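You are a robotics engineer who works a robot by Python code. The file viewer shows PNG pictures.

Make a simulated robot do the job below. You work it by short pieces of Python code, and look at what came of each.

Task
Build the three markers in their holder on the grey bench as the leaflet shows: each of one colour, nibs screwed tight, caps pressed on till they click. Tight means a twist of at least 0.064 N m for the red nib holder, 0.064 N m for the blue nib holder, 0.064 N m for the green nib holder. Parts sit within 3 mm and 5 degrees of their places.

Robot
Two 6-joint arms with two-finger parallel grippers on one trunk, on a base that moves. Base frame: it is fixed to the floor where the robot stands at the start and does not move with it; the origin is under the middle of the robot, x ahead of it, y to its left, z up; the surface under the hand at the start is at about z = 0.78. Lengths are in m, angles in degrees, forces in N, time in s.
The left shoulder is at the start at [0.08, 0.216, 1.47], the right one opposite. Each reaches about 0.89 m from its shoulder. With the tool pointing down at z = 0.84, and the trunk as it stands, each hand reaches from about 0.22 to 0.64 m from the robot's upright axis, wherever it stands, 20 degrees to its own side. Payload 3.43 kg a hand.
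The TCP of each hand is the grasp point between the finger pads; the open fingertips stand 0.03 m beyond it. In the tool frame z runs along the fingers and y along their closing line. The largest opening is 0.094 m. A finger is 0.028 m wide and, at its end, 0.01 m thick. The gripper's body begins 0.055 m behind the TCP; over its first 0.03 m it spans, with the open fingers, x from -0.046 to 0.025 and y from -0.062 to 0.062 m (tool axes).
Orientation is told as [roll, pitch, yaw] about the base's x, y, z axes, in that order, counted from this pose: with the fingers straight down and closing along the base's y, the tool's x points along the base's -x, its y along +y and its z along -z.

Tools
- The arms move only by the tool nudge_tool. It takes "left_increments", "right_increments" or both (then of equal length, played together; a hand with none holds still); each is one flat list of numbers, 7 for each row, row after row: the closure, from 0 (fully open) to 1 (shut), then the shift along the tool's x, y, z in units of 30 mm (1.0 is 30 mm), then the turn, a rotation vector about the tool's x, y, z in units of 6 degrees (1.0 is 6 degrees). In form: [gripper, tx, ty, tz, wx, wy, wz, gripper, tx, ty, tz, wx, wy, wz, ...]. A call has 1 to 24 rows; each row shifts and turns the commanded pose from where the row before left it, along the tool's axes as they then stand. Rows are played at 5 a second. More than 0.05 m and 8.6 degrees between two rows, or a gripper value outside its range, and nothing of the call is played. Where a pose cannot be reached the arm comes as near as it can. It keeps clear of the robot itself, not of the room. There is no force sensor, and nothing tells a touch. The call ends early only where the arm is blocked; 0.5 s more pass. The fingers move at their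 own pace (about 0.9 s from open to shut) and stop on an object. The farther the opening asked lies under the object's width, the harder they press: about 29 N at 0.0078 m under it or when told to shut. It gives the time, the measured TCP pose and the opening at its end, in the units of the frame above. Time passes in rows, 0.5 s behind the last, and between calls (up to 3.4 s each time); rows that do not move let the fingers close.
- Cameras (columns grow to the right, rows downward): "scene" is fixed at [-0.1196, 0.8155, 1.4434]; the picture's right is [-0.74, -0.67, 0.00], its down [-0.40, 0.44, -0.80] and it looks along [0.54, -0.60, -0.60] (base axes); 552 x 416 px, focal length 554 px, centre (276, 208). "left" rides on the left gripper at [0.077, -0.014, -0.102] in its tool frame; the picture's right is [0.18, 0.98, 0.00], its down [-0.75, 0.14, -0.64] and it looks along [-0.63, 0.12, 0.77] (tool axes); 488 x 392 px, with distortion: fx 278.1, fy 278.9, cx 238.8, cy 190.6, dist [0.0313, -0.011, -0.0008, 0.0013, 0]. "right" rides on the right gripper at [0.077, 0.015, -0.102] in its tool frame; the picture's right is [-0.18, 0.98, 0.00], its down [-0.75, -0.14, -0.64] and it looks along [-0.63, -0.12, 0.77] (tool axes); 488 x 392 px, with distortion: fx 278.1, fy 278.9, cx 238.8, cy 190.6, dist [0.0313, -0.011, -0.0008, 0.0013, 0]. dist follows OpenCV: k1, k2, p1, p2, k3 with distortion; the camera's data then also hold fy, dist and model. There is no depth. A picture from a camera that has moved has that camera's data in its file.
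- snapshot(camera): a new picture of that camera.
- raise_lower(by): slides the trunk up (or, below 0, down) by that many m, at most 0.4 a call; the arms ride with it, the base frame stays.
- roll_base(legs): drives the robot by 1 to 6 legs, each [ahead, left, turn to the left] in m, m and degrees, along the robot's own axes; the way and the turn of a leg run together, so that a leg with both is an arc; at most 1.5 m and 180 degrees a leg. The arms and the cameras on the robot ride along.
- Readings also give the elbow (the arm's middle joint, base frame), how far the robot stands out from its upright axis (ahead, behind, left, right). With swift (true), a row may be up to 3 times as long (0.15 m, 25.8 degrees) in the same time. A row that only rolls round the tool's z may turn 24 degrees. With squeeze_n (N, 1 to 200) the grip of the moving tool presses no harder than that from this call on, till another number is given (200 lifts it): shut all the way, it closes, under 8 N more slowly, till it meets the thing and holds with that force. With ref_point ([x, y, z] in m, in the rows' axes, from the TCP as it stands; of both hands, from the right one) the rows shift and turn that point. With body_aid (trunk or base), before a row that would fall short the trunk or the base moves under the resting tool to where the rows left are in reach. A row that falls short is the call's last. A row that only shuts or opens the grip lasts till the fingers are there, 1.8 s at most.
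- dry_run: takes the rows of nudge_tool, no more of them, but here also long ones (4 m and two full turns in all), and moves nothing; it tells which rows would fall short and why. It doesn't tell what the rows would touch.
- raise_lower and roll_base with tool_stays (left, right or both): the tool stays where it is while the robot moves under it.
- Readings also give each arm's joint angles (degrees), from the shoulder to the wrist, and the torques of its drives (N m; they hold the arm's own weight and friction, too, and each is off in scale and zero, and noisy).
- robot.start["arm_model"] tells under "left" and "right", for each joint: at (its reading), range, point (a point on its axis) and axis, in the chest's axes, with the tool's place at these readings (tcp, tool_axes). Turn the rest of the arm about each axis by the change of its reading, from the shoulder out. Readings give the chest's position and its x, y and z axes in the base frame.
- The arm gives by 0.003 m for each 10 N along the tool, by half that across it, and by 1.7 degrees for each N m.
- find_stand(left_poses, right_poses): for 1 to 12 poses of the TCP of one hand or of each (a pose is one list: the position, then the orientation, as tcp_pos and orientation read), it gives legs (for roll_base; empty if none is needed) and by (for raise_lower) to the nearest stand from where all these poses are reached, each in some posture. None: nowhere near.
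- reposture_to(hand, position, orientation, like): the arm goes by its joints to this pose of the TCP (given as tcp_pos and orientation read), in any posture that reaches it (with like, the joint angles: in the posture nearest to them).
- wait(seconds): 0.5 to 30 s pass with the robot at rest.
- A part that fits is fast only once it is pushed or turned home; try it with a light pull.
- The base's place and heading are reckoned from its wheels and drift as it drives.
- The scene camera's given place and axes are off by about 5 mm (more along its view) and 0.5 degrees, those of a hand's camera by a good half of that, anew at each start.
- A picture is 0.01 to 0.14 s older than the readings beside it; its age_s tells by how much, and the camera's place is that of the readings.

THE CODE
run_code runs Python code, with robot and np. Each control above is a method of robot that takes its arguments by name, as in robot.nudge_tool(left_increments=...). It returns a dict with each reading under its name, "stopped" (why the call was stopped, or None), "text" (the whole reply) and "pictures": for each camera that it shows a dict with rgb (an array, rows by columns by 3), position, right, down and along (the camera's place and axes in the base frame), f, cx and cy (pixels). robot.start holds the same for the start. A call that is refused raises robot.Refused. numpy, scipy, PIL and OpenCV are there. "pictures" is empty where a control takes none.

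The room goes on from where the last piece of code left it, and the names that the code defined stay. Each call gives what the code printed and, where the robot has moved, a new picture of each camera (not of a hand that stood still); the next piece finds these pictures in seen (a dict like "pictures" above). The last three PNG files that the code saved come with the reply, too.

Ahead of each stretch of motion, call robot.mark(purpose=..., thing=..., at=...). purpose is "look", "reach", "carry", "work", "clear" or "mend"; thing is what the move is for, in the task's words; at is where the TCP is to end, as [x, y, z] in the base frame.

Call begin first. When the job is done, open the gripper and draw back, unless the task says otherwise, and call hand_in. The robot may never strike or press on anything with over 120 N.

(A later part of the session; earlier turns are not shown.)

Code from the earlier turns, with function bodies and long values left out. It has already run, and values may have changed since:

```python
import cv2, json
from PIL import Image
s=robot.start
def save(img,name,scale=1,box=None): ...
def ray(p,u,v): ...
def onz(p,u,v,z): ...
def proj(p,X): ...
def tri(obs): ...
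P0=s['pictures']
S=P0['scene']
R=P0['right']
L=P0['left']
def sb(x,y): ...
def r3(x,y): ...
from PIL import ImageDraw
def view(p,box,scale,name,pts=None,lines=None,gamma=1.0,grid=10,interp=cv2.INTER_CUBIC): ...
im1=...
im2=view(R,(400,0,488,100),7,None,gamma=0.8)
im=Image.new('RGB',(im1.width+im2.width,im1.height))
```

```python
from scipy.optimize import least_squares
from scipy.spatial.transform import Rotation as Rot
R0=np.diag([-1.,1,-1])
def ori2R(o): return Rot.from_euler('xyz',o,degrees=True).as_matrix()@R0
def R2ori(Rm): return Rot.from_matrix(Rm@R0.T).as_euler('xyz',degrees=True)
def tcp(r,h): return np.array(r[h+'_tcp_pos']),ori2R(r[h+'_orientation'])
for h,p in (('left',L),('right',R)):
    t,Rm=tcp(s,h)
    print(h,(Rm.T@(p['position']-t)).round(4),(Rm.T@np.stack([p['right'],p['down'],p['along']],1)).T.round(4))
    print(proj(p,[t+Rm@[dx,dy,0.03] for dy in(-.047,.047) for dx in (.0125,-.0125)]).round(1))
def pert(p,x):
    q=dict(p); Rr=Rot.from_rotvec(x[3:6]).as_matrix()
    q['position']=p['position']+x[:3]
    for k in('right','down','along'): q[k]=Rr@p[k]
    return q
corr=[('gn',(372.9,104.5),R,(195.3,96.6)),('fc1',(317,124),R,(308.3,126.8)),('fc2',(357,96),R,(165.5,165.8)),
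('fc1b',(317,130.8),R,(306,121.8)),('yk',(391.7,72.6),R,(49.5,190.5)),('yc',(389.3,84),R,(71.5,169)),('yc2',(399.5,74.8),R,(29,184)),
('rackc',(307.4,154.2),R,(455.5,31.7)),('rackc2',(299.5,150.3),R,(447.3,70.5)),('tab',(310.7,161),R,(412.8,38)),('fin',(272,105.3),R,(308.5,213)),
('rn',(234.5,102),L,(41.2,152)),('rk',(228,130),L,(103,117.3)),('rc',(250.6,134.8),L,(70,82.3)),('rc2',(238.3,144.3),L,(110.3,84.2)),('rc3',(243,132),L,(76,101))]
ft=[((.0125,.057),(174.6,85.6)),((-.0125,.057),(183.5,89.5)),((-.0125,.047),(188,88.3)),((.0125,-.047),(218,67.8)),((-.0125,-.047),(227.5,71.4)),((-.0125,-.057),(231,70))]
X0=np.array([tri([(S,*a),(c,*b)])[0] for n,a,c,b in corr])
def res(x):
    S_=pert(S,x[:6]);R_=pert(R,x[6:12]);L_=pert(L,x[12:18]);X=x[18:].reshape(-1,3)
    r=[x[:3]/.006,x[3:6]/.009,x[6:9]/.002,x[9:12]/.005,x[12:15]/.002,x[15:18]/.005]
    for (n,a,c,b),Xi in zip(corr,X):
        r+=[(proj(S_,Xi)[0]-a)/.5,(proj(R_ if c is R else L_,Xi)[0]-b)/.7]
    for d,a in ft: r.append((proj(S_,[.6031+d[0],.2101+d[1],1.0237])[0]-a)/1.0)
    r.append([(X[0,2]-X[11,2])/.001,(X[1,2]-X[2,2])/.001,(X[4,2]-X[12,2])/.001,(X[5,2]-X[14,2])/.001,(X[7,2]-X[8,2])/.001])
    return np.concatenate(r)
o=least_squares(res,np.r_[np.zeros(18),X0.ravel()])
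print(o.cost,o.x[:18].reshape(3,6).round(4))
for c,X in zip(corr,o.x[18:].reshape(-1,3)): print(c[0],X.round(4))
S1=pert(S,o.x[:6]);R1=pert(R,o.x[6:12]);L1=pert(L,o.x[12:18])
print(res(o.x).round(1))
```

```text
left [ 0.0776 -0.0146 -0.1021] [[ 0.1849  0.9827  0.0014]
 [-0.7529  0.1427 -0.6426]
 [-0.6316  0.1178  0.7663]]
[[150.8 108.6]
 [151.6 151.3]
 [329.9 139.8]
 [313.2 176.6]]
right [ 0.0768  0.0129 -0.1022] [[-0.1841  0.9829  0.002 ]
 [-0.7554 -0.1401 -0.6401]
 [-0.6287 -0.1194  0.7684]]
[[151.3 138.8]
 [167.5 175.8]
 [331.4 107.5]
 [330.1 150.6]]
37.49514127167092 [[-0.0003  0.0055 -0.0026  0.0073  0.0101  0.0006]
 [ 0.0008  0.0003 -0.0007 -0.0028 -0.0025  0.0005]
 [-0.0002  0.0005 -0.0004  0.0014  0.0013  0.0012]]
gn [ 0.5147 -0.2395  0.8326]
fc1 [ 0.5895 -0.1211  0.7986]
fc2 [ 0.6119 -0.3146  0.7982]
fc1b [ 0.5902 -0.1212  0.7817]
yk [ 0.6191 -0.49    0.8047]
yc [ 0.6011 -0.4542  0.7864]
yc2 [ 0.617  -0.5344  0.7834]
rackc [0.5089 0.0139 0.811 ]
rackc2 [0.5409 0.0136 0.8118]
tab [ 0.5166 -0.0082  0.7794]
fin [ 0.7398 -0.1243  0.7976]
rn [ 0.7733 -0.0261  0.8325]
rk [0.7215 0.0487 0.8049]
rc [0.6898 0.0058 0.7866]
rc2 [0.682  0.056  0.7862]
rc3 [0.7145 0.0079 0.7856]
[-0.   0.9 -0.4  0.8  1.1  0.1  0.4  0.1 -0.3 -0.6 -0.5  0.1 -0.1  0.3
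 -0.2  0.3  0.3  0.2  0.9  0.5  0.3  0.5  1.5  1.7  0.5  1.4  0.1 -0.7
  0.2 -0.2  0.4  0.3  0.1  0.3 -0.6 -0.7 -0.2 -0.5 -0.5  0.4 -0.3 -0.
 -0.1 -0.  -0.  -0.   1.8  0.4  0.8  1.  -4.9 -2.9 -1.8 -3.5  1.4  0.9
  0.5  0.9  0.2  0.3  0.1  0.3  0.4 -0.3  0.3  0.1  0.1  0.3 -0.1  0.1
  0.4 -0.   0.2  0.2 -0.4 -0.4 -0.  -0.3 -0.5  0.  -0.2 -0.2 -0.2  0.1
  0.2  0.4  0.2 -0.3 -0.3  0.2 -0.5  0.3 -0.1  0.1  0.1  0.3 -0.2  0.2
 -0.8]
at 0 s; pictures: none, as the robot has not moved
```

```python
corr[9]=('tab',(310.7,161),R,(412.8,38)); 
corr2=corr
def res2(x):
    r=res(x); r[18+9*4:18+9*4+4]*=0.05; return r
o=least_squares(res2,o.x)
print(o.cost,o.x[:18].reshape(3,6).round(4))
for c,X in zip(corr,o.x[18:].reshape(-1,3)): print(c[0],X.round(4))
S1=pert(S,o.x[:6]);R1=pert(R,o.x[6:12]);L1=pert(L,o.x[12:18]); xS=o.x[:6].copy()
ZB=0.78
def pr(n,p,u,v,z): 
    X=onz(p,u,v,z); print(n,X.round(4)); return X
for n,u,v in [('rs top',226.2,289.7),('bs top',257,263.8),('gs top',284.8,240.7)]:
    pr(n,S1,u,v,0.817)
for n,u,v in [('rs bot',226.5,304.5),('bs bot',256.8,278),('gs bot',284.3,254.5)]:
    pr(n,S1,u,v,0.785)
for n,u,v in [('plate a',198,308.7),('plate b',227,327.3),('plate c',310.3,252.5)]: pr(n,S1,u,v,0.785)
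for n,u,v in [('screw1',206.3,322.7),('screw2',300.2,242.2),('rackscrew',256.8,193.7)]: pr(n,S1,u,v,0.783)
pr('rackscrewR',R1,423,48,0.783)
for n,u,v in [('bb open',268.5,220.8),('bb closed',298.5,200),('rb open',347.5,157),('rb closed',374.5,143.8),('gb closed',434.5,133),('gb open',428,114.5)]: pr(n,S1,u,v,0.789)
for n,u,v in [('gref',267.5,174),('rref',281.5,164.3),('bref',294.5,155.5)]: pr(n,S1,u,v,0.811)
for n,u,v in [('rnib',235.3,120.3),('bnib',353.7,91.5),('gnib',370.8,123.8),('rcap',421.3,163.7)]: pr(n,S1,u,v,0.78)
pr('gcap',L1,*r3(850,248),0.78);pr('bcap',R1,162,120,0.78)
pr('back',L1,*r3(440,488),0.78);pr('back',L1,*r3(1400,578),0.78);pr('back',S1,205,127,0.78);pr('back',S1,318,66,0.78)
pr('edge',S1,*sb(340,1238),0.78);pr('edge',S1,*sb(1198,368),0.78)
pr('leaf',S1,256.7,245,0.78);pr('leaf',S1,57,403.5,0.78);pr('leafback',L1,*r3(910,160),0.78)
print('leaflet top',tri([(S1,185,88.5),(L1,*r3(1318,350))]))
for n,u,v in [('v1',229,281.7),('v2',237.5,286.5),('v3',234.5,294.5),('v4',223.5,298),('v5',214.7,293),('v6',218,285)]: pr(n,S1,u,v,0.817)
```

```text
35.068398941252894 [[ 0.0005  0.0055 -0.0032  0.0077  0.0095 -0.0002]
 [ 0.0005  0.0002 -0.0005 -0.0031 -0.0019  0.0018]
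 [-0.0001  0.0004 -0.0004  0.0012  0.0009  0.0011]]
gn [ 0.5146 -0.2396  0.8321]
fc1 [ 0.5892 -0.1209  0.7983]
fc2 [ 0.6119 -0.3147  0.798 ]
fc1b [ 0.59   -0.121   0.7815]
yk [ 0.6194 -0.4906  0.8042]
yc [ 0.6014 -0.4547  0.7859]
yc2 [ 0.6177 -0.5356  0.7824]
rackc [0.5085 0.0141 0.8109]
rackc2 [0.5405 0.0138 0.8117]
tab [ 0.5161 -0.008   0.7793]
fin [ 0.7394 -0.124   0.7976]
rn [ 0.7741 -0.0268  0.832 ]
rk [0.7222 0.0481 0.8044]
rc [0.6904 0.0052 0.7862]
rc2 [0.6827 0.0555 0.7858]
rc3 [0.7151 0.0074 0.7852]
rs top [0.345  0.4178 0.817 ]
bs top [0.3499 0.3429 0.817 ]
gs top [0.3543 0.2685 0.817 ]
rs bot [0.345  0.4195 0.785 ]
bs bot [0.3503 0.3438 0.785 ]
gs bot [0.3547 0.2688 0.785 ]
plate a [0.372  0.4558 0.785 ]
plate b [0.3108 0.4516 0.785 ]
plate c [0.3239 0.234  0.785 ]
screw1 [0.3424 0.4654 0.783 ]
screw2 [0.3565 0.2228 0.783 ]
rackscrew [0.5188 0.166  0.783 ]
rackscrewR [0.5261 0.0021 0.783 ]
bb open [0.4363 0.2208 0.789 ]
bb closed [0.4368 0.1322 0.789 ]
rb open [ 0.4595 -0.0635  0.789 ]
rb closed [ 0.4472 -0.1515  0.789 ]
gb closed [ 0.3696 -0.2888  0.789 ]
gb open [ 0.4281 -0.3617  0.789 ]
gref [0.5228 0.1292 0.811 ]
rref [0.5258 0.0826 0.811 ]
bref [0.5281 0.0377 0.811 ]
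rnib [ 0.777  -0.0285  0.78  ]
bnib [ 0.6539 -0.361   0.78  ]
gnib [ 0.5159 -0.2398  0.78  ]
rcap [ 0.33   -0.1622  0.78  ]
gcap [0.6401 0.2775 0.78  ]
bcap [ 0.5547 -0.3024  0.78  ]
back [0.8029 0.0968 0.78  ]
back [0.7647 0.6446 0.78  ]
back [0.8076 0.0452 0.78  ]
back [ 0.8345 -0.4321  0.78  ]
edge [0.2319 0.4307 0.78  ]
edge [ 0.2816 -0.3986  0.78  ]
leaf [0.4123 0.2788 0.78  ]
leaf [0.389  0.6937 0.78  ]
leafback [0.6016 0.2916 0.78  ]
leaflet top (array([0.56092362, 0.28836489, 1.04343725]), [array([-0.5, -0.3]), array([-0.6, -2. ])])
v1 [0.3544 0.4026 0.817 ]
v2 [0.3369 0.4011 0.817 ]
v3 [0.3281 0.4164 0.817 ]
v4 [0.3354 0.4329 0.817 ]
v5 [0.3532 0.4346 0.817 ]
v6 [0.362  0.4193 0.817 ]
at 0 s; pictures: none, as the robot has not moved
```

```python
AM=s['arm_model']
def rv(a,deg): return Rot.from_rotvec(np.array(a,float)*np.radians(deg)).as_matrix()
def fk(h,q,chest):
    m=AM[h]; Rm=np.eye(3); t=np.zeros(3); pts=[]
    for i in range(7):
        p=np.array(m['point'][i]); pts.append(Rm@p+t+chest)
        if i==2: continue
        a=np.array(m['axis'][i]); a=a/np.linalg.norm(a)
        Ri=rv(a,q[i]-m['at'][i]); t=t+Rm@(p-Ri@p); Rm=Rm@Ri
    return Rm@np.array(m['tcp'])+t+chest, Rm@np.array(m['tool_axes']).T, np.array(pts)
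IDX=[0,1,3,4,5,6]
def ik(h,p,Rm,chest,q0=None):
    m=AM[h]; q0=np.array(m['at'] if q0 is None else q0,float); rg=np.array(m['range'])[IDX]
    def f(x):
        q=np.zeros(7); q[IDX]=x; a,b,_=fk(h,q,chest)
        return np.r_[(a-p)*1000,Rot.from_matrix(b@Rm.T).as_rotvec()*200]
    o=least_squares(f,np.clip(q0[IDX],rg[:,0]+.01,rg[:,1]-.01),bounds=(rg[:,0],rg[:,1]),max_nfev=60)
    q=np.zeros(7);q[IDX]=o.x
    return q,np.linalg.norm(o.fun)
def YP(yaw,pitch,roll=0): return ori2R([roll,pitch,yaw])
def gp(g,Rm,d=0.029): return np.array(g)-d*Rm[:,2]
key={
'rb pick':(gp([.455,-.092,.7885],YP(82,35)),YP(82,35)),
'rb place':(gp([.345,.418,.845],YP(93.5,-55)),YP(93.5,-55)),
'rb above':(gp([.345,.418,.90],YP(93.5,-55)),YP(93.5,-55)),
'bb pick':(gp([.4365,.187,.7885],YP(90,20)),YP(90,20)),
'bb place':(gp([.35,.343,.84],YP(93.5,-70)),YP(93.5,-70)),
'gb pick':(gp([.407,-.335,.7885],YP(-51,30)),YP(-51,30)),
'gb place':(gp([.354,.268,.845],YP(93.5,-60)),YP(93.5,-60)),
'ref pick':([.526,.083,.90],YP(20,0)),
'ref up':([.526,.083,.95],YP(20,0)),
'ref aboveR':([.345,.418,1.0],YP(60,0)),
'ref aboveG':([.354,.268,1.0],YP(60,0)),
'screwR':([.345,.418,.90],YP(60,0)),
'gnib':([.516,-.24,.812],YP(0,0)),
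'bnib':([.654,-.361,.812],YP(0,0)),
'rnib':(gp([.775,-.027,.79],YP(3,-20)),YP(3,-20)),
'rcap':([.33,-.162,.84],YP(0,0)),
'bcap':([.555,-.302,.84],YP(0,0)),
'gcap':(gp([.64,.277,.81],YP(70,-25)),YP(70,-25)),
}
import sys
for base in [(0,0.1),(0.04,0.1)]:
  print(base)
  for n,(p,Rm) in key.items():
    ok=[]
    for zs in np.arange(1.5,1.14,-0.04):
        q,e=ik('right',np.array(p),Rm,np.array([base[0],base[1],zs]))
        if e<0.5 and q[3]>12: ok.append((zs,q))
    print(n,[round(z,2) for z,_ in ok][::max(1,len(ok)-1)], ok[len(ok)//2][1].round(0) if ok else None)
```

```text
(0, 0.1)
rb pick [np.float64(1.5), np.float64(1.34)] [-22.  13.   0.  66. -30. -97. -59.]
rb place [np.float64(1.5), np.float64(1.14)] [-51.  14.   0.  87.  39. -61. -49.]
rb above [np.float64(1.5), np.float64(1.14)] [-51.  15.   0.  95.  37. -68. -43.]
bb pick [np.float64(1.42), np.float64(1.3)] [ -47.   28.    0.   63.  -14. -106.  -45.]
bb place [np.float64(1.46), np.float64(1.14)] [-40.   2.   0.  91.  64. -57. -72.]
gb pick [np.float64(1.42), np.float64(1.38)] [  38.   27.    0.   54.    7. -111.   14.]
gb place [np.float64(1.5), np.float64(1.14)] [-32.  -3.   0. 104.  53. -72. -65.]
ref pick [np.float64(1.5), np.float64(1.34)] [-24.  22.   0.  76.   0. -98.   4.]
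ref up [np.float64(1.5), np.float64(1.38)] [ -24.   23.    0.   84.    0. -107.    4.]
ref aboveR [np.float64(1.5), np.float64(1.34)] [ -64.   44.    0.   57.    0. -101.    4.]
ref aboveG [np.float64(1.5), np.float64(1.46)] [ -54.   20.    0.   89.    0. -110.   -6.]
screwR [np.float64(1.42), np.float64(1.26)] [-64.  43.   0.  54.   0. -97.   4.]
gnib [np.float64(1.5), np.float64(1.26)] [ 16.  16.   0.  76.  -0. -92. -16.]
bnib [np.float64(1.26), np.float64(1.14)] [  23.   51.    0.   51.   -0. -103.  -23.]
rnib [np.float64(1.26), np.float64(1.14)] [ -8.  50.   0.  52.  -2. -82.   5.]
rcap [np.float64(1.5), np.float64(1.34)] [ 10. -16.   0. 110.  -0. -94. -10.]
bcap [np.float64(1.5), np.float64(1.26)] [ 21.  26.   0.  66.  -0. -92. -21.]
gcap [np.float64(1.34), np.float64(1.14)] [-30.  46.   0.  55.  16. -82. -40.]
(0.04, 0.1)
rb pick [np.float64(1.5), np.float64(1.34)] [ -24.    7.    0.   75.  -30. -100.  -59.]
rb place [np.float64(1.5), np.float64(1.14)] [-55.  10.   0.  92.  36. -59. -45.]
rb above [np.float64(1.5), np.float64(1.14)] [-55.  11.   0. 100.  33. -67. -39.]
bb pick [np.float64(1.46), np.float64(1.34)] [ -50.   24.    0.   62.  -13. -102.  -41.]
bb place [np.float64(1.5), np.float64(1.14)] [-44.  -2.   0.  96.  62. -54. -69.]
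gb pick [np.float64(1.46), np.float64(1.38)] [  41.   23.    0.   54.    5. -106.   10.]
gb place [np.float64(1.5), np.float64(1.14)] [-36.  -8.   0. 109.  51. -69. -62.]
ref pick [np.float64(1.5), np.float64(1.34)] [ -26.   16.    0.   85.    0. -101.    6.]
ref up [np.float64(1.5), np.float64(1.42)] [ -26.   16.    0.   87.    0. -103.    6.]
ref aboveR [np.float64(1.5), np.float64(1.38)] [ -67.   40.    0.   63.    0. -104.    7.]
ref aboveG [np.float64(1.5), np.float64(1.46)] [ -59.   17.    0.   95.    0. -111.   -1.]
screwR [np.float64(1.46), np.float64(1.26)] [ -67.   40.    0.   60.    0. -100.    7.]
gnib [np.float64(1.5), np.float64(1.3)] [ 17.   9.   0.  85.  -0. -95. -17.]
bnib [np.float64(1.34), np.float64(1.18)] [ 25.  42.   0.  56.  -0. -97. -25.]
rnib [np.float64(1.34), np.float64(1.14)] [ -8.  41.   0.  63.  -2. -84.   5.]
rcap [np.float64(1.5), np.float64(1.3)] [ 12. -22.   0. 122.  -0. -99. -12.]
bcap [np.float64(1.5), np.float64(1.3)] [ 23.  19.   0.  77.  -0. -96. -23.]
gcap [np.float64(1.38), np.float64(1.14)] [-32.  38.   0.  63.  15. -81. -38.]
at 0 s; pictures: none, as the robot has not moved
```

```python
from scipy.spatial.transform import Slerp
CMD={h:tcp(s,h) for h in('left','right')}
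CMD['left']=(np.array([0.6031,0.2101,1.0537]),YP(0,0)); CMD['right']=(np.array([0.4903,-0.1879,1.0103]),YP(0.05,-0.1))
GR={'left':0.0,'right':0.0}
LAST=dict(s); LOG=[]; PICS={}
def plan(start,vias,v=0.04,w=7.0,rnd=0.25,n=None,minrows=1):
    """poses along a rounded polyline with a smooth start and stop"""
    ps=[np.array(start[0],float)]+[np.array(p,float) for p,_ in vias]
    Rs=[start[1]]+[r for _,r in vias]
    seg=[max(np.linalg.norm(ps[i+1]-ps[i])/v,np.degrees(Rot.from_matrix(Rs[i].T@Rs[i+1]).magnitude())/w,1e-6) for i in range(len(vias))]
    T=np.r_[0,np.cumsum(seg)]; sl=Slerp(T,Rot.from_matrix(np.array(Rs)))
    def lin(t):
        t=min(max(t,0),T[-1]); return np.array([np.interp(t,T,[p[k] for p in ps]) for k in range(3)]),sl(t)
    def pose(t):
        for i in range(1,len(T)-1):
            r=rnd*min(seg[i-1],seg[i])*2*0.999
            if abs(t-T[i])<r:
                u=(t-T[i]+r)/(2*r); a=lin(T[i]-r);b=lin(T[i]);c=lin(T[i]+r)
                p=(1-u)**2*a[0]+2*u*(1-u)*b[0]+u*u*c[0]
                ra=(b[1].inv()*a[1]).as_rotvec();rc=(b[1].inv()*c[1]).as_rotvec()
                return p,(b[1]*Rot.from_rotvec((1-u)**2*ra+u*u*rc)).as_matrix()
        p,r=lin(t); return p,r.as_matrix()
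    if n is None: n=max(minrows,int(np.ceil(T[-1]+(1.6 if T[-1]>2 else 0))))
    k=np.arange(n); wt=np.minimum(1,np.minimum((k+1)/2.6,(n-k)/2.6)); ts=np.cumsum(wt)/wt.sum()*T[-1]
    return [pose(t) for t in ts]
def rows(start,poses,grips):
    out=[];p0,Rp=start
    grips=np.broadcast_to(grips,(len(poses),))
    for (p,Rm),g in zip(poses,grips):
        out+= [float(g)]+list(Rp.T@(p-p0)/0.03)+list(np.degrees(Rot.from_matrix(Rp.T@Rm).as_rotvec())/6)
        p0,Rp=p,Rm
    return [float(x) for x in out]
def show(r,hs=('right',)):
    for h in hs:
        p,Rm=tcp(r,h); c=CMD[h]
        print(h,'t',r['clock'],'pos',p,'ori',r[h+'_orientation'],'w',r[h+'_grip_width'],'err mm',((p-c[0])*1000).round(1),'deg',np.degrees(Rot.from_matrix(Rm@c[1].T).as_rotvec()).round(2))
        print('   q',r[h+'_joint angles'],'tq',r[h+'_joint torques'],'chest',r['chest position'],'stopped',r['stopped'])
def play(right=None,left=None,gr=None,gl=None,dry=False,quiet=False,**kw):
    global LAST
    N=len(right if right is not None else left)
    gs={'right':np.broadcast_to(GR['right'] if gr is None else gr,(N,)),'left':np.broadcast_to(GR['left'] if gl is None else gl,(N,))}
    ps={'right':right,'left':left}; hs=[h for h in ps if ps[h] is not None]
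    if dry:
        assert N<=24,N
        r=robot.dry_run(**{h+'_increments':rows(CMD[h],ps[h],gs[h]) for h in hs}); print('DRY',N,r['text'][:900]); return r
    nc=int(np.ceil(N/24)); cuts=np.linspace(0,N,nc+1).round().astype(int)
    for a,b in zip(cuts[:-1],cuts[1:]):
        r=robot.nudge_tool(**{h+'_increments':rows(CMD[h],ps[h][a:b],gs[h][a:b]) for h in hs},**kw)
        for h in hs: CMD[h]=ps[h][b-1]; GR[h]=float(gs[h][b-1])
        LAST=r; LOG.append(({h:CMD[h] for h in CMD},{k:v for k,v in r.items() if k!='pictures'}))
        if r['stopped']: print('STOPPED',r['text']); break
    if not quiet: show(r,hs)
    return r
def snap(name,cams=('right','scene')):
    for c in cams:
        r=robot.snapshot(camera=c); p=dict(r['pictures'][c]); p['cam']=c
        src=r if 'right_tcp_pos' in r else LAST
        if c!='scene': p['tcp']=tcp(src,c); p['w']=src[c+'_grip_width']; p['cmd']=CMD[c]
        PICS[name+'_'+c[0]]=p
    return r
for c in('left','right','scene'):
    p=dict(P0[c]); p['cam']=c
    if c!='scene': p['tcp']=tcp(s,c); p['w']=0.094; p['cmd']=CMD[c]
    PICS['0_'+c[0]]=p
pl=plan(CMD['left'],[([0.48,0.195,1.02],YP(0,0)),([0.29,0.21,0.975],YP(0,0))])
play(left=pl,dry=True)
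pl2=plan(CMD['left'],[([0.29,0.21,0.975],YP(0,0)),([0.135,0.235,0.895],YP(0,-78))],v=.045,w=8)
play(left=pl2,dry=True)
for p,Rm in pl2[6:]: print(ik('left',p,Rm,np.array([0,0,1.469]),[0,-30,0,100,0,-60,0]))
```

```text
DRY 10 left hand would fall short: row 4 (row 4: joint 5 at its end (1 is at the shoulder); short by 0.04 m and 0.0 degrees; another posture of the arm reaches the last pose; with body_aid the robot looks for a place from which the rows are in reach)
DRY 19 left hand would fall short: row 3, 4, 14, 15, 16, 17, 18, 19 (row 3: joint 5 at its end (1 is at the shoulder); short by 0.022 m and 0.0 degrees; another posture of the arm reaches the last pose; with body_aid the robot looks for a place from which the rows are in reach)
(array([-1.00648094e+00, -1.33385882e+01,  0.00000000e+00,  1.25485576e+02,
       -6.04823526e-02, -1.08872013e+02,  9.85272120e-01]), np.float64(1.2590744563054502e-13))
(array([-9.38046904e-01, -2.10270337e+01,  0.00000000e+00,  1.29449377e+02,
       -1.07341062e-01, -1.01965227e+02,  9.09851344e-01]), np.float64(1.6443342424911392e-13))
(array([ -0.72289061, -28.94801488,   0.        , 132.28028948,
        -0.13367671, -92.62535453,   0.70422407]), np.float64(6.983815330996099e-14))
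(array([-2.16812176e-01, -3.68896785e+01,  0.00000000e+00,  1.33711318e+02,
       -5.95216188e-02, -8.07969115e+01,  2.18018344e-01]), np.float64(5.703063358001505e-13))
(array([  0.98989208, -44.41663125,   0.        , 133.45097346,
         0.41261283, -66.62864861,  -1.07860698]), np.float64(2.530084831536585e-13))
(array([  4.607089  , -50.8801461 ,   0.        , 131.25263157,
         2.96563562, -50.64148612,  -5.87941279]), np.float64(4.747094197372228e-13))
(array([ 32.75960921, -55.52877915,   0.        , 127.21777557,
        29.26846481, -42.5568783 , -49.42273365]), np.float64(9.56086538113473e-14))
(array([-18.63207613, -59.18283988,   0.        , 121.63904628,
       -36.38730571, -22.57691971,  47.53250549]), np.float64(6.5174570026176295e-12))
(array([-10.70621075, -60.49446623,   0.        , 114.71184286,
       -80.84534084,  -8.67491247,  87.18750066]), np.float64(2.7396993567989095e-13))
(array([ -8.77224827, -60.23555869,   0.        , 106.62159551,
        28.3361413 ,  16.3399118 , -23.09873593]), np.float64(3.1988696275812945e-12))
(array([ -7.95080046, -58.52180586,   0.        ,  97.39800363,
        14.63062392,  30.72398951,  -9.77531154]), np.float64(3.900871989551764e-13))
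(array([ -7.67261414, -56.28902199,   0.        ,  89.50023593,
        11.06786092,  42.17469065,  -6.24588088]), np.float64(1.4503208395541113e-13))
(array([ -7.60229928, -54.88251481,   0.        ,  85.25750339,
        10.0305624 ,  47.9502164 ,  -5.16193635]), np.float64(2.4672934280467476e-13))
at 0 s; pictures: scene
```

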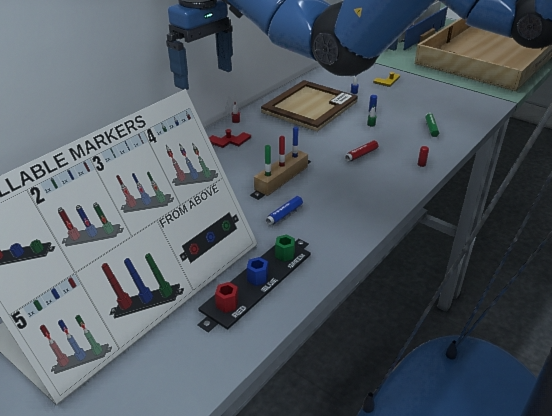

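```python
pl=plan(CMD['left'],[([0.49,0.20,1.02],YP(0,-9)),([0.295,0.2164,0.975],YP(0,-3))])
r=play(left=pl,dry=True)
if 'short' not in r['text']:
    robot.mark(purpose='clear',thing='left hand away from the leaflet and holder',at=[0.295,0.216,0.975])
    r=play(left=pl)
    snap('1',('left',))
    print(robot.snapshot(camera='left').keys())
```

```text
DRY 10 every row is in reach
left t 2.5 pos [0.2968 0.2166 0.9763] ori [-0.3, -2.9, -0.1] w 0.0941 err mm [1.8 0.2 1.3] deg [-0.3   0.1  -0.12]
   q [0.3, -23.1, 0.0, 130.5, 0.2, -104.4, -0.2] tq [-0.26, -0.51, -0.01, 6.65, -0.1, -0.1, -0.13] chest [-0.0006, 0.0008, 1.4693] stopped None
dict_keys(['stopped', 'text', 'taken', 'pictures'])
at 2 s; pictures: scene, left
```

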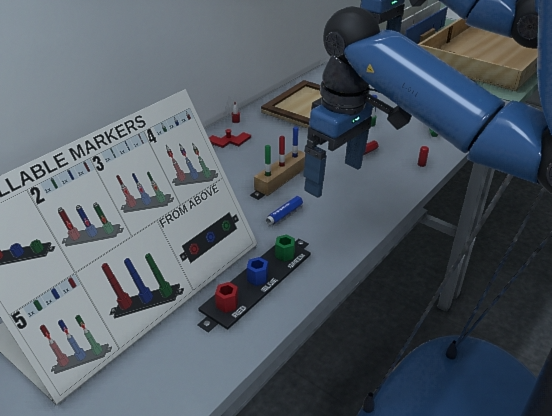

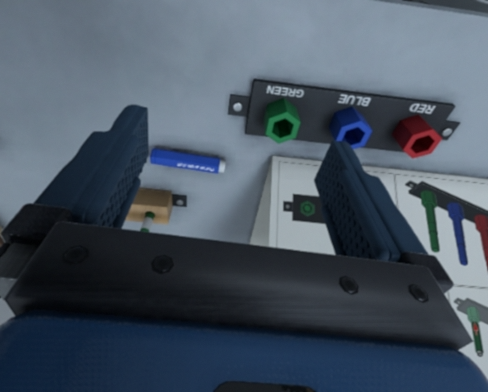

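```python
snap('1',('scene',))
view(PICS['1_s'],(290,0,430,210),6,'a.png',gamma=0.7)
print(robot.snapshot(camera='left')['text'])
robot.mark(purpose='reach',thing='stand from which the holder and all parts are in reach',at=[0.53,-0.088,1.01])
r=robot.roll_base(legs=[[0.04,0.10,0]]); print(r['text']); LAST=r
snap('2',('left','right','scene'))
```

```text
taken
clock: 4.3
left_tcp_pos: [0.3371, 0.3174, 0.9753]
left_orientation: [-0.3, -3.0, -0.2]
left_grip_width: 0.0941
left_joint angles: [0.3, -23.0, 0.0, 130.5, 0.2, -104.5, -0.2]
left_joint torques: [0.44, -0.31, 0.08, 6.9, -0.04, -0.09, -0.19]
left_elbow: [0.0109, 0.3166, 1.1202]
right_tcp_pos: [0.5289, -0.0863, 1.0088]
right_orientation: [-0.2, 0.0, 0.0]
right_grip_width: 0.0938
right_joint angles: [-3.8, 10.9, 0.0, 102.8, -0.1, -113.7, 3.6]
right_joint torques: [0.45, 9.51, 0.56, 5.1, -0.06, -0.05, -0.01]
right_elbow: [0.2238, -0.1123, 1.1237]
trunk travel left (down, up): [-0.801, 0.039]
robot x, y, heading: [0.0378, 0.1, 0.1]
stands out: [0.537, 0.377, 0.363, 0.361]
chest position: [0.0402, 0.1025, 1.4691]
chest axes: [[1.0, -0.0016, -0.0008], [0.0016, 1.0, -0.0017], [0.0008, 0.0017, 1.0]]
at 4 s; pictures: scene, right, left, a.png
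```

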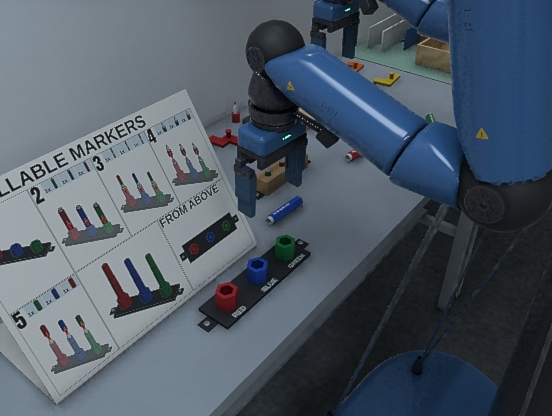

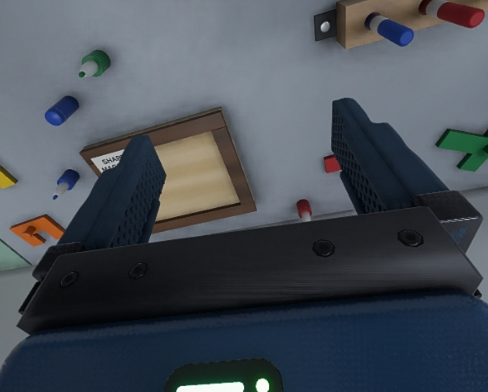

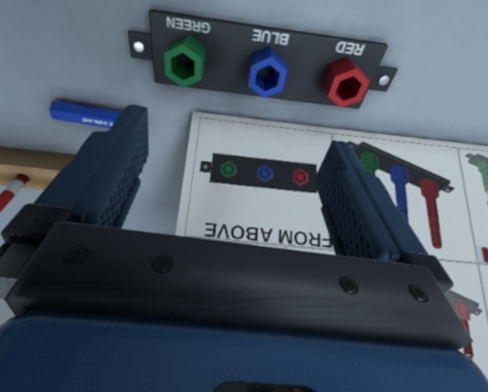

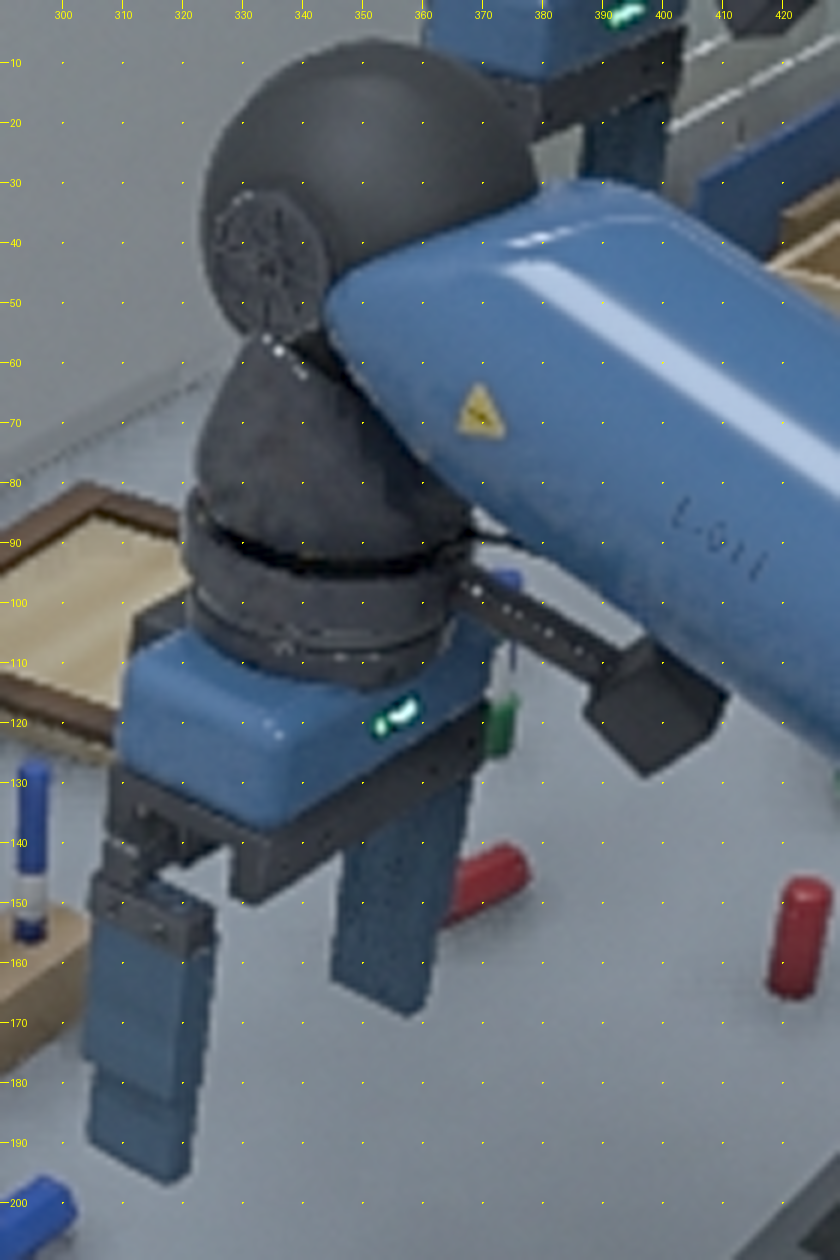

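```python
view(PICS['2_l'],(125,0,405,125),5,'a.png',gamma=0.7)
view(PICS['1_l'],(140,70,465,190),4.5,'b.png',gamma=0.7)
im1=view(PICS['2_r'],(300,0,488,70),7,None,gamma=0.7)
im2=view(PICS['2_r'],(30,40,130,210),5,None,gamma=0.7)
im3=view(PICS['2_r'],(200,95,350,235),5,None,gamma=0.7)
def tile(ims,name,cols=2):
    W=0;H=0;pos=[];x=0;rh=0
    for i,im in enumerate(ims):
        if i%cols==0 and i: H+=rh;x=0;rh=0
        pos.append((x,H));x+=im.width+4;rh=max(rh,im.height+4);W=max(W,x)
    o=Image.new('RGB',(W,H+rh))
    for im,p in zip(ims,pos): o.paste(im,p)
    o.save(name)
tile([im2,im3,im1],'c.png')
```

```text
at 4 s; pictures: a.png, b.png, c.png
```

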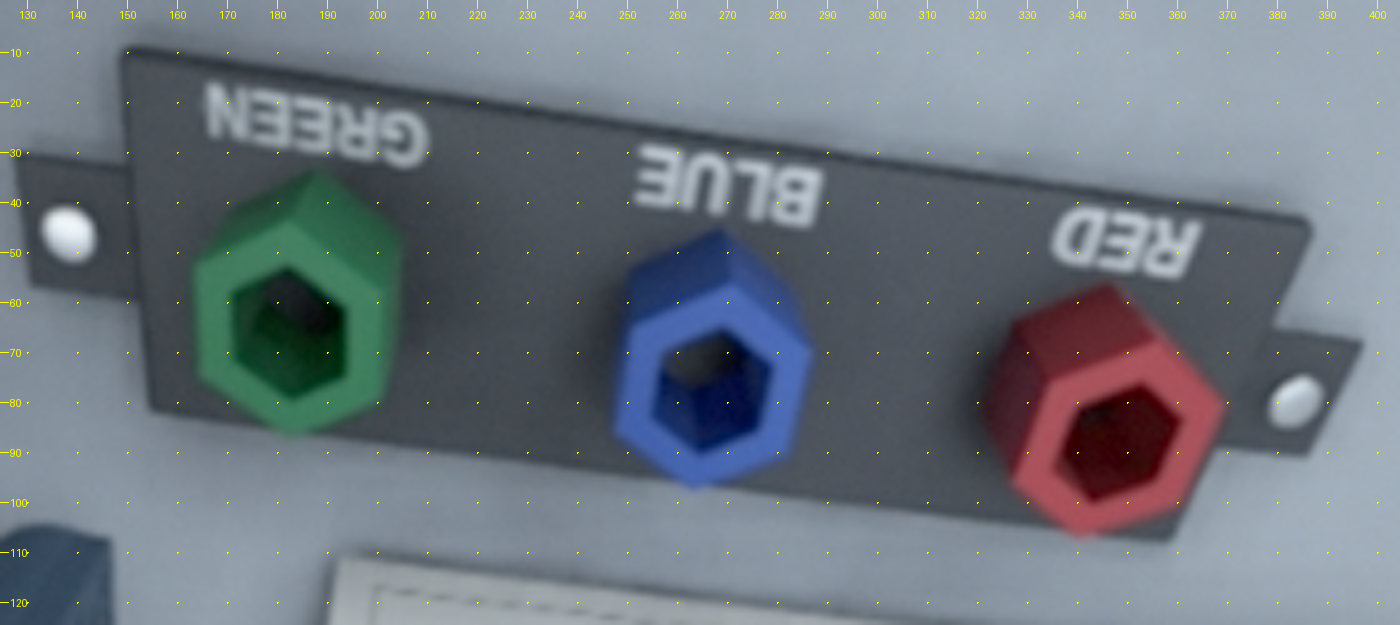

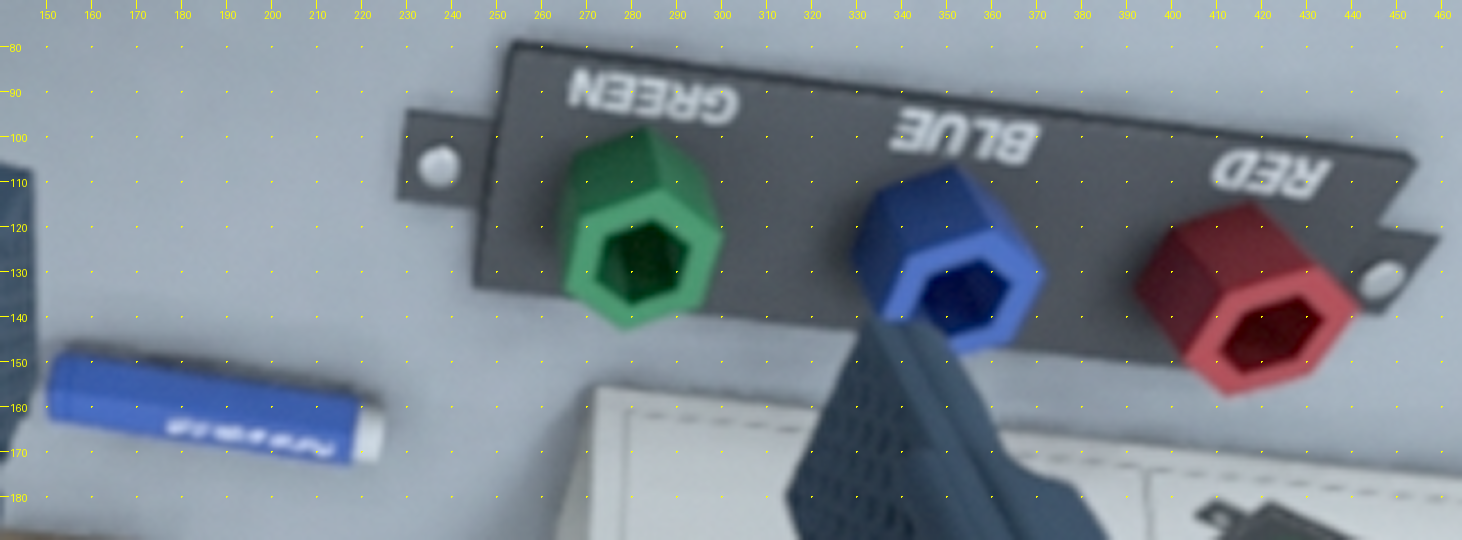

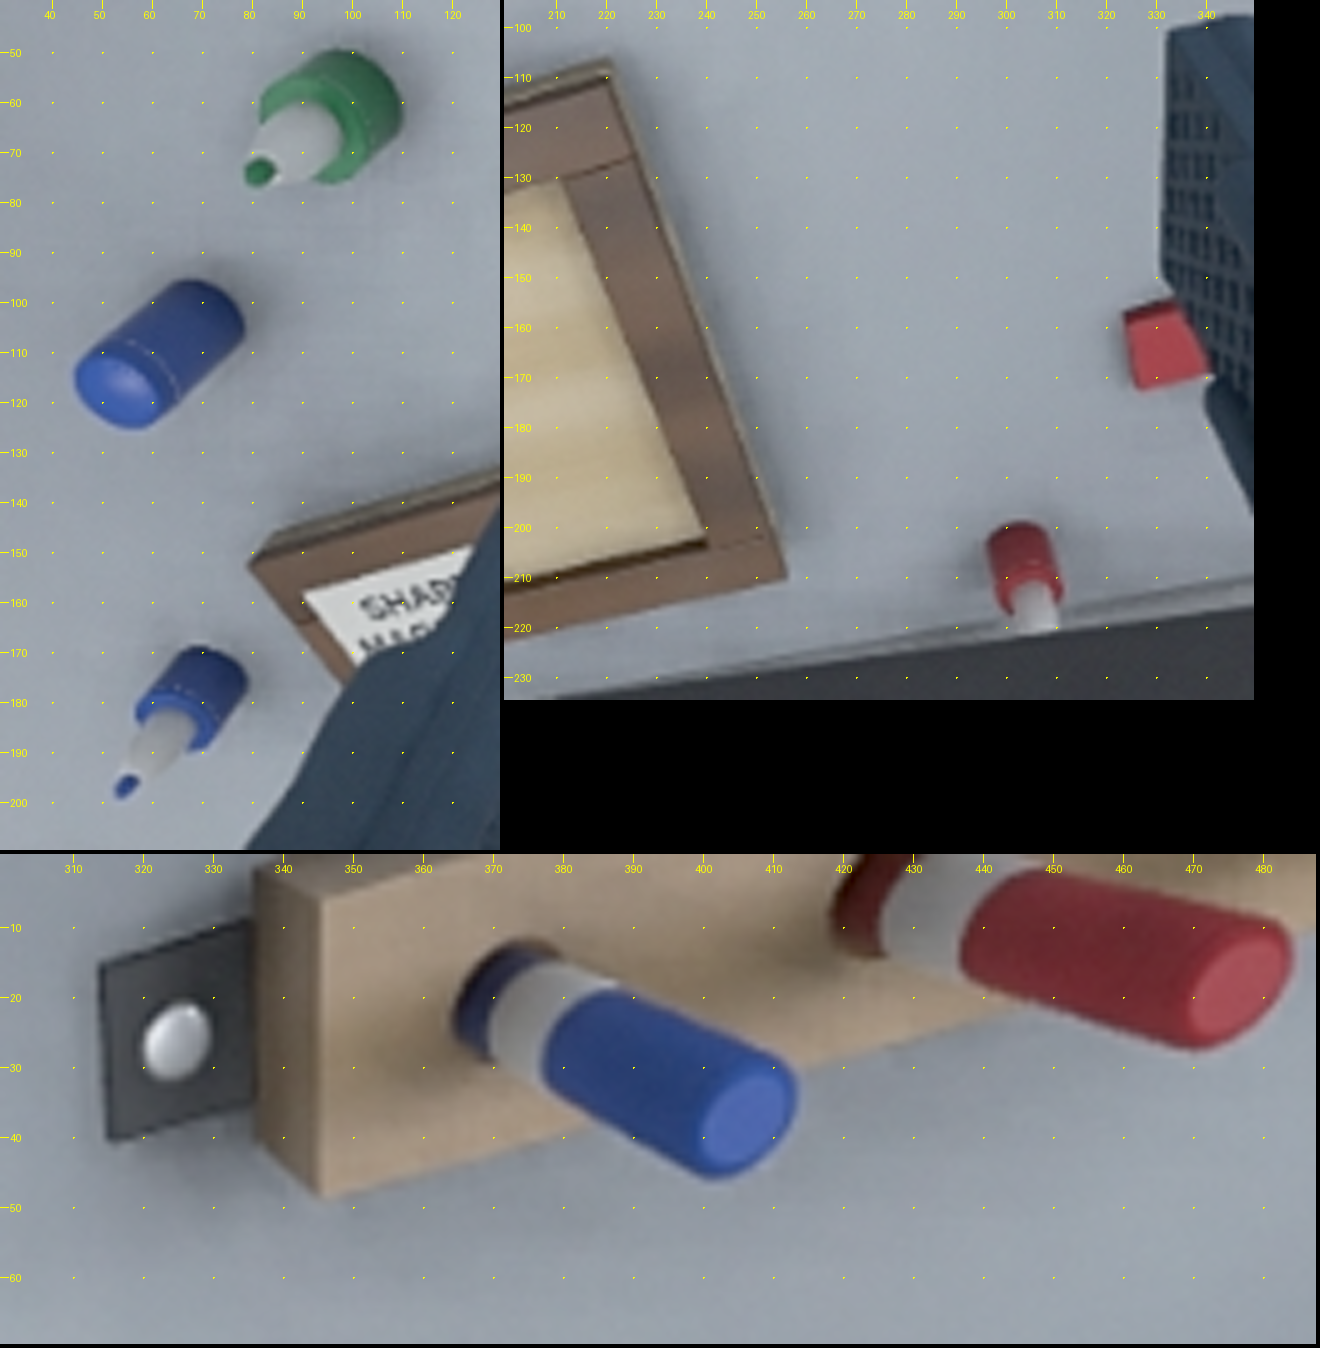

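```python
for k,p in PICS.items():
    if p['cam']=='scene': print(k,p['position'],p['along']); continue
    t,Rm=p['tcp']; C=np.stack([p['right'],p['down'],p['along']],1)
    print(k,t,p['position'],(Rm.T@(p['position']-t)).round(4),(Rm.T@C).T.round(4).ravel())
for i in range(3):
    r=robot.snapshot(camera='right'); print(r['pictures']['right']['position'],r['pictures']['right']['along'],r['pictures']['right']['rgb'][50,200:204].ravel(),r['taken'])
for k in ('2_l','1_l'):
    p=PICS[k]
    pts={'2_l':dict(go=[(182.3,43.3),(203.3,57),(201,79),(183,87),(164.3,74.5),(162.7,53)],gi=[(182,53),(194.3,61.5),(193.7,74.3),(183.3,79.3),(171.3,71.5),(170.5,58.5)],
      bo=[(270.7,56),(287,69.5),(282,90),(263,97.7),(247,86),(250.3,65)],bi=[(268.7,65),(279,73.3),(275.7,86),(264.3,90.5),(254.7,83),(257,70.3)],
      ro=[(356,67.3),(369.7,80.7),(360,100.7),(340,107.5),(326.7,96),(334.3,76)],ri=[(352.7,76),(361.3,84.3),(355,96.3),(342.7,100.3),(335,93.3),(339.7,81)]),
      '1_l':dict(go=[(286,111),(300.3,121.7),(295.5,137.5),(278.3,143),(264.5,133.5),(268,117.5)],ro=[(431,128),(442.5,138),(431,152.7),(412.3,157.7),(402.7,149.3),(412,134)])}[k]
    for n,uv in pts.items():
        X=np.array([onz(p,u,v,0.817) for u,v in uv]); c=X.mean(0); d=X-c
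        ang=np.degrees(np.arctan2(d[:,1],d[:,0]))
        print(k,n,c.round(4),(np.linalg.norm(d,axis=1)*1000).round(1),((ang+30)%60-30).round(1))
print(tri([(PICS['2_l'],182.8,65.8),(PICS['1_l'],282.3,127.6),(S1,284.8,240.7)]))
print(tri([(PICS['2_l'],347.8,88.3),(PICS['1_l'],422,143.5),(S1,226.2,289.7)]))
print(tri([(PICS['2_l'],138.2,46.3),(PICS['1_l'],237,106.5)]),tri([(PICS['2_l'],383.7,79.7),(PICS['1_l'],446.7,131.5)]))
print(tri([(PICS['2_r'],81.5,74),(P0['right'],195.3,96.6)]),tri([(PICS['2_r'],325,26.3),(P0['right'],423,48)]))
```

```text
0_l [0.6031 0.2101 1.0537] [0.5257 0.1953 1.1559] [ 0.0776 -0.0146 -0.1021] [ 0.1849  0.9827  0.0014 -0.7529  0.1427 -0.6426 -0.6316  0.1178  0.7663]
0_r [ 0.4903 -0.1879  1.0103] [ 0.4131 -0.1751  1.1122] [ 0.0768  0.0129 -0.1022] [-0.1841  0.9829  0.002  -0.7554 -0.1401 -0.6401 -0.6287 -0.1194  0.7684]
0_s [-0.1196  0.8155  1.4434] [ 0.5366 -0.5983 -0.5951]
1_l [0.2968 0.2166 0.9763] [0.215  0.201  1.0738] [ 0.0767 -0.0163 -0.1014] [ 0.1856  0.9827 -0.0015 -0.7528  0.1413 -0.6429 -0.6315  0.1205  0.766 ]
1_s [-0.1196  0.8155  1.4434] [ 0.5366 -0.5983 -0.5951]
2_l [0.3371 0.3174 0.9753] [0.2556 0.3018 1.0738] [ 0.0762 -0.0164 -0.1025] [ 1.863e-01  9.825e-01 -3.000e-04 -7.555e-01  1.431e-01 -6.394e-01
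 -6.282e-01  1.195e-01  7.688e-01]
2_r [ 0.5289 -0.0863  1.0088] [ 0.4526 -0.0745  1.1116] [ 0.0763  0.0114 -0.1028] [-0.1833  0.9831 -0.0013 -0.7536 -0.1413 -0.642  -0.6313 -0.1166  0.7667]
2_s [-0.1196  0.8155  1.4434] [ 0.5366 -0.5983 -0.5951]
[ 0.4526 -0.0745  1.1116] [ 0.6313 -0.1193 -0.7663] [135 144 154 132 142 151 134 143 153 132 143 152] 
[ 0.4526 -0.0745  1.1116] [ 0.6313 -0.1193 -0.7663] [129 139 148 128 137 147 127 138 147 128 139 148] 
[ 0.4526 -0.0745  1.1116] [ 0.6313 -0.1193 -0.7663] [129 139 150 129 139 149 128 138 148 128 138 148] 
2_l go [0.3514 0.2651 0.817 ] [18.5 20.4 18.7 18.7 19.3 19.1] [3.9 2.9 4.4 3.  2.8 6.5]
2_l gi [0.3517 0.2649 0.817 ] [11.2 11.8 11.3 11.2 11.6 11.7] [4.9 2.1 4.8 6.  2.5 5.9]
2_l bo [0.3473 0.3407 0.817 ] [18.7 19.1 18.8 18.7 19.2 18.8] [3.7 3.2 4.4 3.9 3.3 4.2]
2_l bi [0.3476 0.3407 0.817 ] [11.5 11.7 11.4 11.4 11.5 11.4] [5.1 2.4 2.3 3.9 2.8 3. ]
2_l ro [0.3431 0.4168 0.817 ] [18.9 19.2 18.9 18.7 19.  18.8] [3.8 2.3 2.2 3.4 2.3 3.1]
2_l ri [0.3432 0.4169 0.817 ] [11.6 11.9 11.4 11.3 11.4 11.5] [3.8 0.4 1.  1.9 2.6 2.5]
1_l go [0.3536 0.2691 0.817 ] [18.7 19.1 19.3 18.6 19.  19.2] [4.8 2.  3.8 4.2 1.9 3.8]
1_l ro [0.3446 0.4199 0.817 ] [18.7 19.4 19.  18.5 18.4 19. ] [7.7 1.5 2.8 4.1 3.8 2.7]
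(array([0.35238132, 0.26773125, 0.81795661]), [array([2.8, 2.6]), array([-1. , -0.7]), array([ 1.1, -0.1])])
(array([0.34351993, 0.41801485, 0.81797036]), [array([1.2, 1.4]), array([-0.9, -0.5]), array([0.5, 0.1])])
(array([0.35013061, 0.22061702, 0.79473631]), [array([-0.1,  0.2]), array([ 0.1, -0.1])]) (array([0.33756534, 0.45889479, 0.79146226]), [array([-0.3,  0.4]), array([ 0.4, -0.3])])
(array([ 0.51107173, -0.23811381,  0.83657325]), [array([-0. ,  0.4]), array([ 0. , -0.5])]) (array([ 0.52297435, -0.0007937 ,  0.79031921]), [array([-0. ,  0.1]), array([ 0. , -0.2])])
at 4 s; pictures: none, as the robot has not moved
```

```python
CMD['left']=(np.array([0.3365,0.3172,0.9757]),YP(-0.15,-3,-0.2)); CMD['right']=(np.array([0.5296,-0.0868,1.0097]),YP(0,-0.1,-0.1))
CH=np.array([0.040,0.1018,1.4692])
qa=np.array([0.3,-23.05,0,130.5,0.2,-104.45,-0.2]); qb=np.array([7,-55,0,86,0,46,0.])
def smooth(n):
    k=np.arange(n); wt=np.minimum(1,np.minimum((k+1)/2.6,(n-k)/2.6)); return np.cumsum(wt)/wt.sum()
N=17
pa,Ra,_=fk('left',qa,CH); print(pa,CMD['left'][0]); print(fk('left',qb,CH)[0],R2ori(fk('left',qb,CH)[1]))
qm=np.array([1.5,-50,0,132,0,-52,0.])
pl=[]
for u in smooth(N):
    q=(1-u)**2*qa+2*u*(1-u)*(2*qm-(qa+qb)/2)+u*u*qb
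    p,Rm,pts=fk('left',q,CH); pl.append((p+(CMD['left'][0]-pa),Rm)); print(q.round(0),p.round(3),R2ori(Rm).round(0),(p+Rm@[0,0,.03]).round(3),(p+Rm@[.077,0,-.102]).round(3))
def tip2tcp(c,Rm,back=0): return np.array(c,float)-(0.03+back)*Rm[:,2]
Rg=YP(82,38); c=np.array([0.445,-0.153,0.7897])+0.052*np.array([np.cos(np.radians(82)),np.sin(np.radians(82)),0])
pA=tip2tcp(c,Rg,0.03)+[0,0,0.05]
prr=plan(CMD['right'],[(pA,Rg)],n=N)
print(pA)
play(left=pl,right=prr,gr=np.linspace(0,0.5,N),dry=True)
```

```text
[0.33665428 0.31788989 0.97664502] [0.3365 0.3172 0.9757]
[0.17521848 0.32424005 0.89373132] [ 7.71175922e-03 -7.70113311e+01  6.99576881e+00]
[   0.  -25.    0.  132.    0. -103.   -0.] [0.329 0.318 0.977] [-0. -4.  0.] [0.331 0.318 0.947] [0.245 0.318 1.073]
[  0. -29.   0. 134.   0. -99.  -0.] [0.316 0.318 0.977] [-0. -6.  0.] [0.319 0.318 0.947] [0.229 0.318 1.071]
[  0. -33.   0. 136.   0. -94.  -0.] [0.303 0.318 0.977] [-0. -9.  0.] [0.307 0.318 0.947] [0.211 0.318 1.066]
[  0. -37.   0. 137.   0. -88.  -0.] [0.293 0.318 0.975] [ -0. -12.   0.] [0.299 0.318 0.946] [0.197 0.318 1.06 ]
[  0. -40.   0. 137.   0. -82.  -0.] [0.286 0.318 0.972] [ -0. -15.   0.] [0.294 0.318 0.943] [0.185 0.318 1.051]
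[  1. -44.   0. 137.   0. -74.  -0.] [0.282 0.319 0.968] [ -0. -19.   1.] [0.292 0.319 0.94 ] [0.176 0.318 1.039]
[  1. -46.   0. 135.   0. -66.  -0.] [0.28  0.32  0.962] [ -0. -23.   1.] [0.292 0.32  0.934] [0.169 0.318 1.025]
[  1. -49.   0. 133.   0. -57.  -0.] [0.278 0.321 0.954] [ -0. -28.   1.] [0.292 0.321 0.927] [0.163 0.318 1.009]
[  2. -51.   0. 130.  -0. -47.   0.] [0.277 0.322 0.945] [  0. -32.   2.] [0.293 0.323 0.92 ] [0.157 0.319 0.99 ]
[  2. -53.   0. 127.  -0. -36.   0.] [0.274 0.324 0.935] [  0. -38.   2.] [0.292 0.324 0.911] [0.151 0.319 0.969]
[  3. -54.   0. 122.  -0. -25.   0.] [0.269 0.325 0.925] [  0. -43.   3.] [0.29  0.326 0.903] [0.143 0.319 0.946]
[  3. -55.   0. 117.  -0. -13.   0.] [0.261 0.326 0.914] [  0. -49.   3.] [0.284 0.327 0.895] [0.134 0.318 0.923]
[  4. -56.   0. 111.  -0.   0.   0.] [0.249 0.327 0.905] [  0. -55.   4.] [0.273 0.329 0.888] [0.122 0.318 0.9  ]
[  5. -56.   0. 104.  -0.  14.   0.] [0.232 0.327 0.898] [ -0. -62.   5.] [0.258 0.33  0.884] [0.106 0.316 0.878]
[  6. -56.   0.  96.  -0.  28.   0.] [0.209 0.327 0.894] [ -0. -69.   6.] [0.237 0.33  0.883] [0.087 0.314 0.859]
[  7. -55.   0.  89.  -0.  40.   0.] [0.187 0.325 0.893] [ -0. -74.   7.] [0.216 0.329 0.885] [0.069 0.312 0.847]
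[  7. -55.   0.  86.   0.  46.   0.] [0.175 0.324 0.894] [  0. -77.   7.] [0.204 0.328 0.887] [0.059 0.31  0.842]
[ 0.45737801 -0.06492587  0.88698065]
DRY 17 every row is in reach
at 4 s; pictures: scene
```

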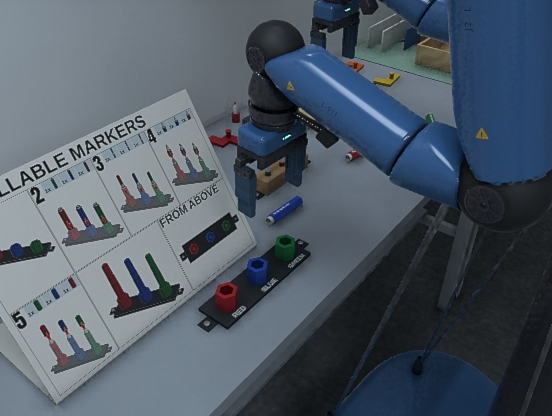

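```python
robot.mark(purpose='reach',thing='red barrel',at=list(pA))
r=play(left=pl,right=prr,gr=np.linspace(0,0.5,N))
snap('3',('left','right','scene'))
```

```text
right t 9.0 pos [ 0.4568 -0.0678  0.8875] ori [-0.1, 38.0, 82.0] w 0.047 err mm [-0.6 -2.9  0.5] deg [-0.01 -0.08  0.06]
   q [-26.1, 7.2, 0.0, 77.6, -32.0, -105.6, -59.1] tq [0.36, 8.41, 0.62, 4.76, -0.44, -0.43, -0.02] chest [0.0397, 0.0989, 1.4709] stopped None
left t 9.0 pos [0.1764 0.3224 0.8934] ori [-0.3, -76.7, 7.6] w 0.0941 err mm [ 1.3 -1.2  0.6] deg [-0.11  0.3   0.3 ]
   q [6.9, -54.9, 0.0, 86.1, 0.5, 45.6, -0.2] tq [0.15, -10.47, 0.2, 3.74, -0.07, 1.15, -0.1] chest [0.0397, 0.0989, 1.4709] stopped None
at 9 s; pictures: scene, right, left
```

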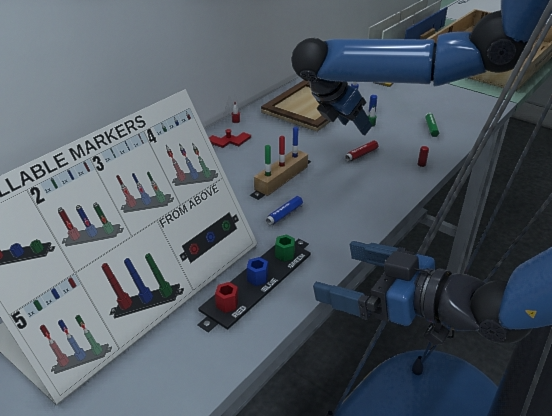

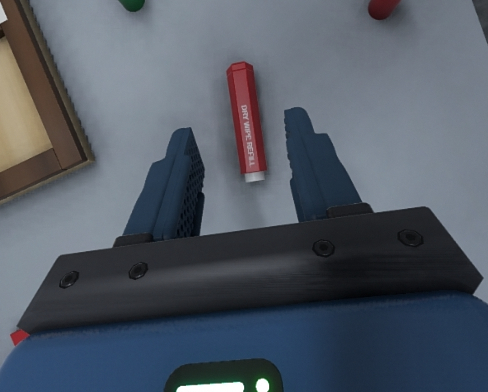

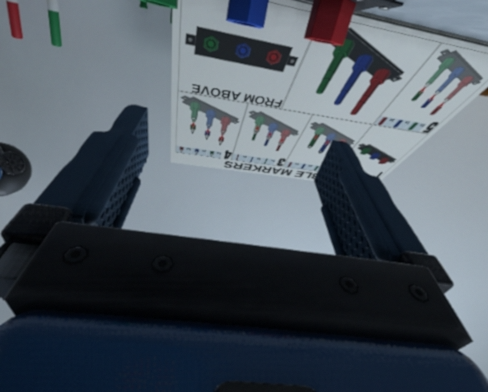

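```python
for k in('3_r','3_l'):
    p=PICS[k];t,Rm=p['tcp']; C=np.stack([p['right'],p['down'],p['along']],1)
    print(k,t,p['position'],(Rm.T@(p['position']-t)).round(4),(Rm.T@C).T.round(4).ravel())
    t,Rm=p['cmd']; print('  cmd',(Rm.T@(p['position']-t)).round(4),(Rm.T@C).T.round(4).ravel())
view(PICS['3_r'],(160,50,330,200),7,'a.png',gamma=0.8)
view(PICS['3_l'],(130,0,488,190),4,'b.png',gamma=0.8)
```

```text
3_r [ 0.4568 -0.0678  0.8875] [ 0.4423 -0.066   1.0169] [ 0.0799  0.0144 -0.1018] [-0.1861  0.9825 -0.0012 -0.7513 -0.143  -0.6443 -0.6331 -0.119   0.7648]
  cmd [ 0.0825  0.0148 -0.1004] [-1.861e-01  9.825e-01  6.000e-04 -7.513e-01 -1.419e-01 -6.445e-01
 -6.331e-01 -1.204e-01  7.646e-01]
3_l [0.1764 0.3224 0.8934] [0.0618 0.293  0.8413] [ 0.0777 -0.0145 -0.1023] [ 0.1847  0.9828  0.0025 -0.7527  0.1431 -0.6427 -0.6319  0.1168  0.7661]
  cmd [ 0.0763 -0.0165 -0.1016] [ 0.1871  0.9823 -0.0033 -0.7558  0.1418 -0.6393 -0.6275  0.1221  0.769 ]
at 9 s; pictures: a.png, b.png
```

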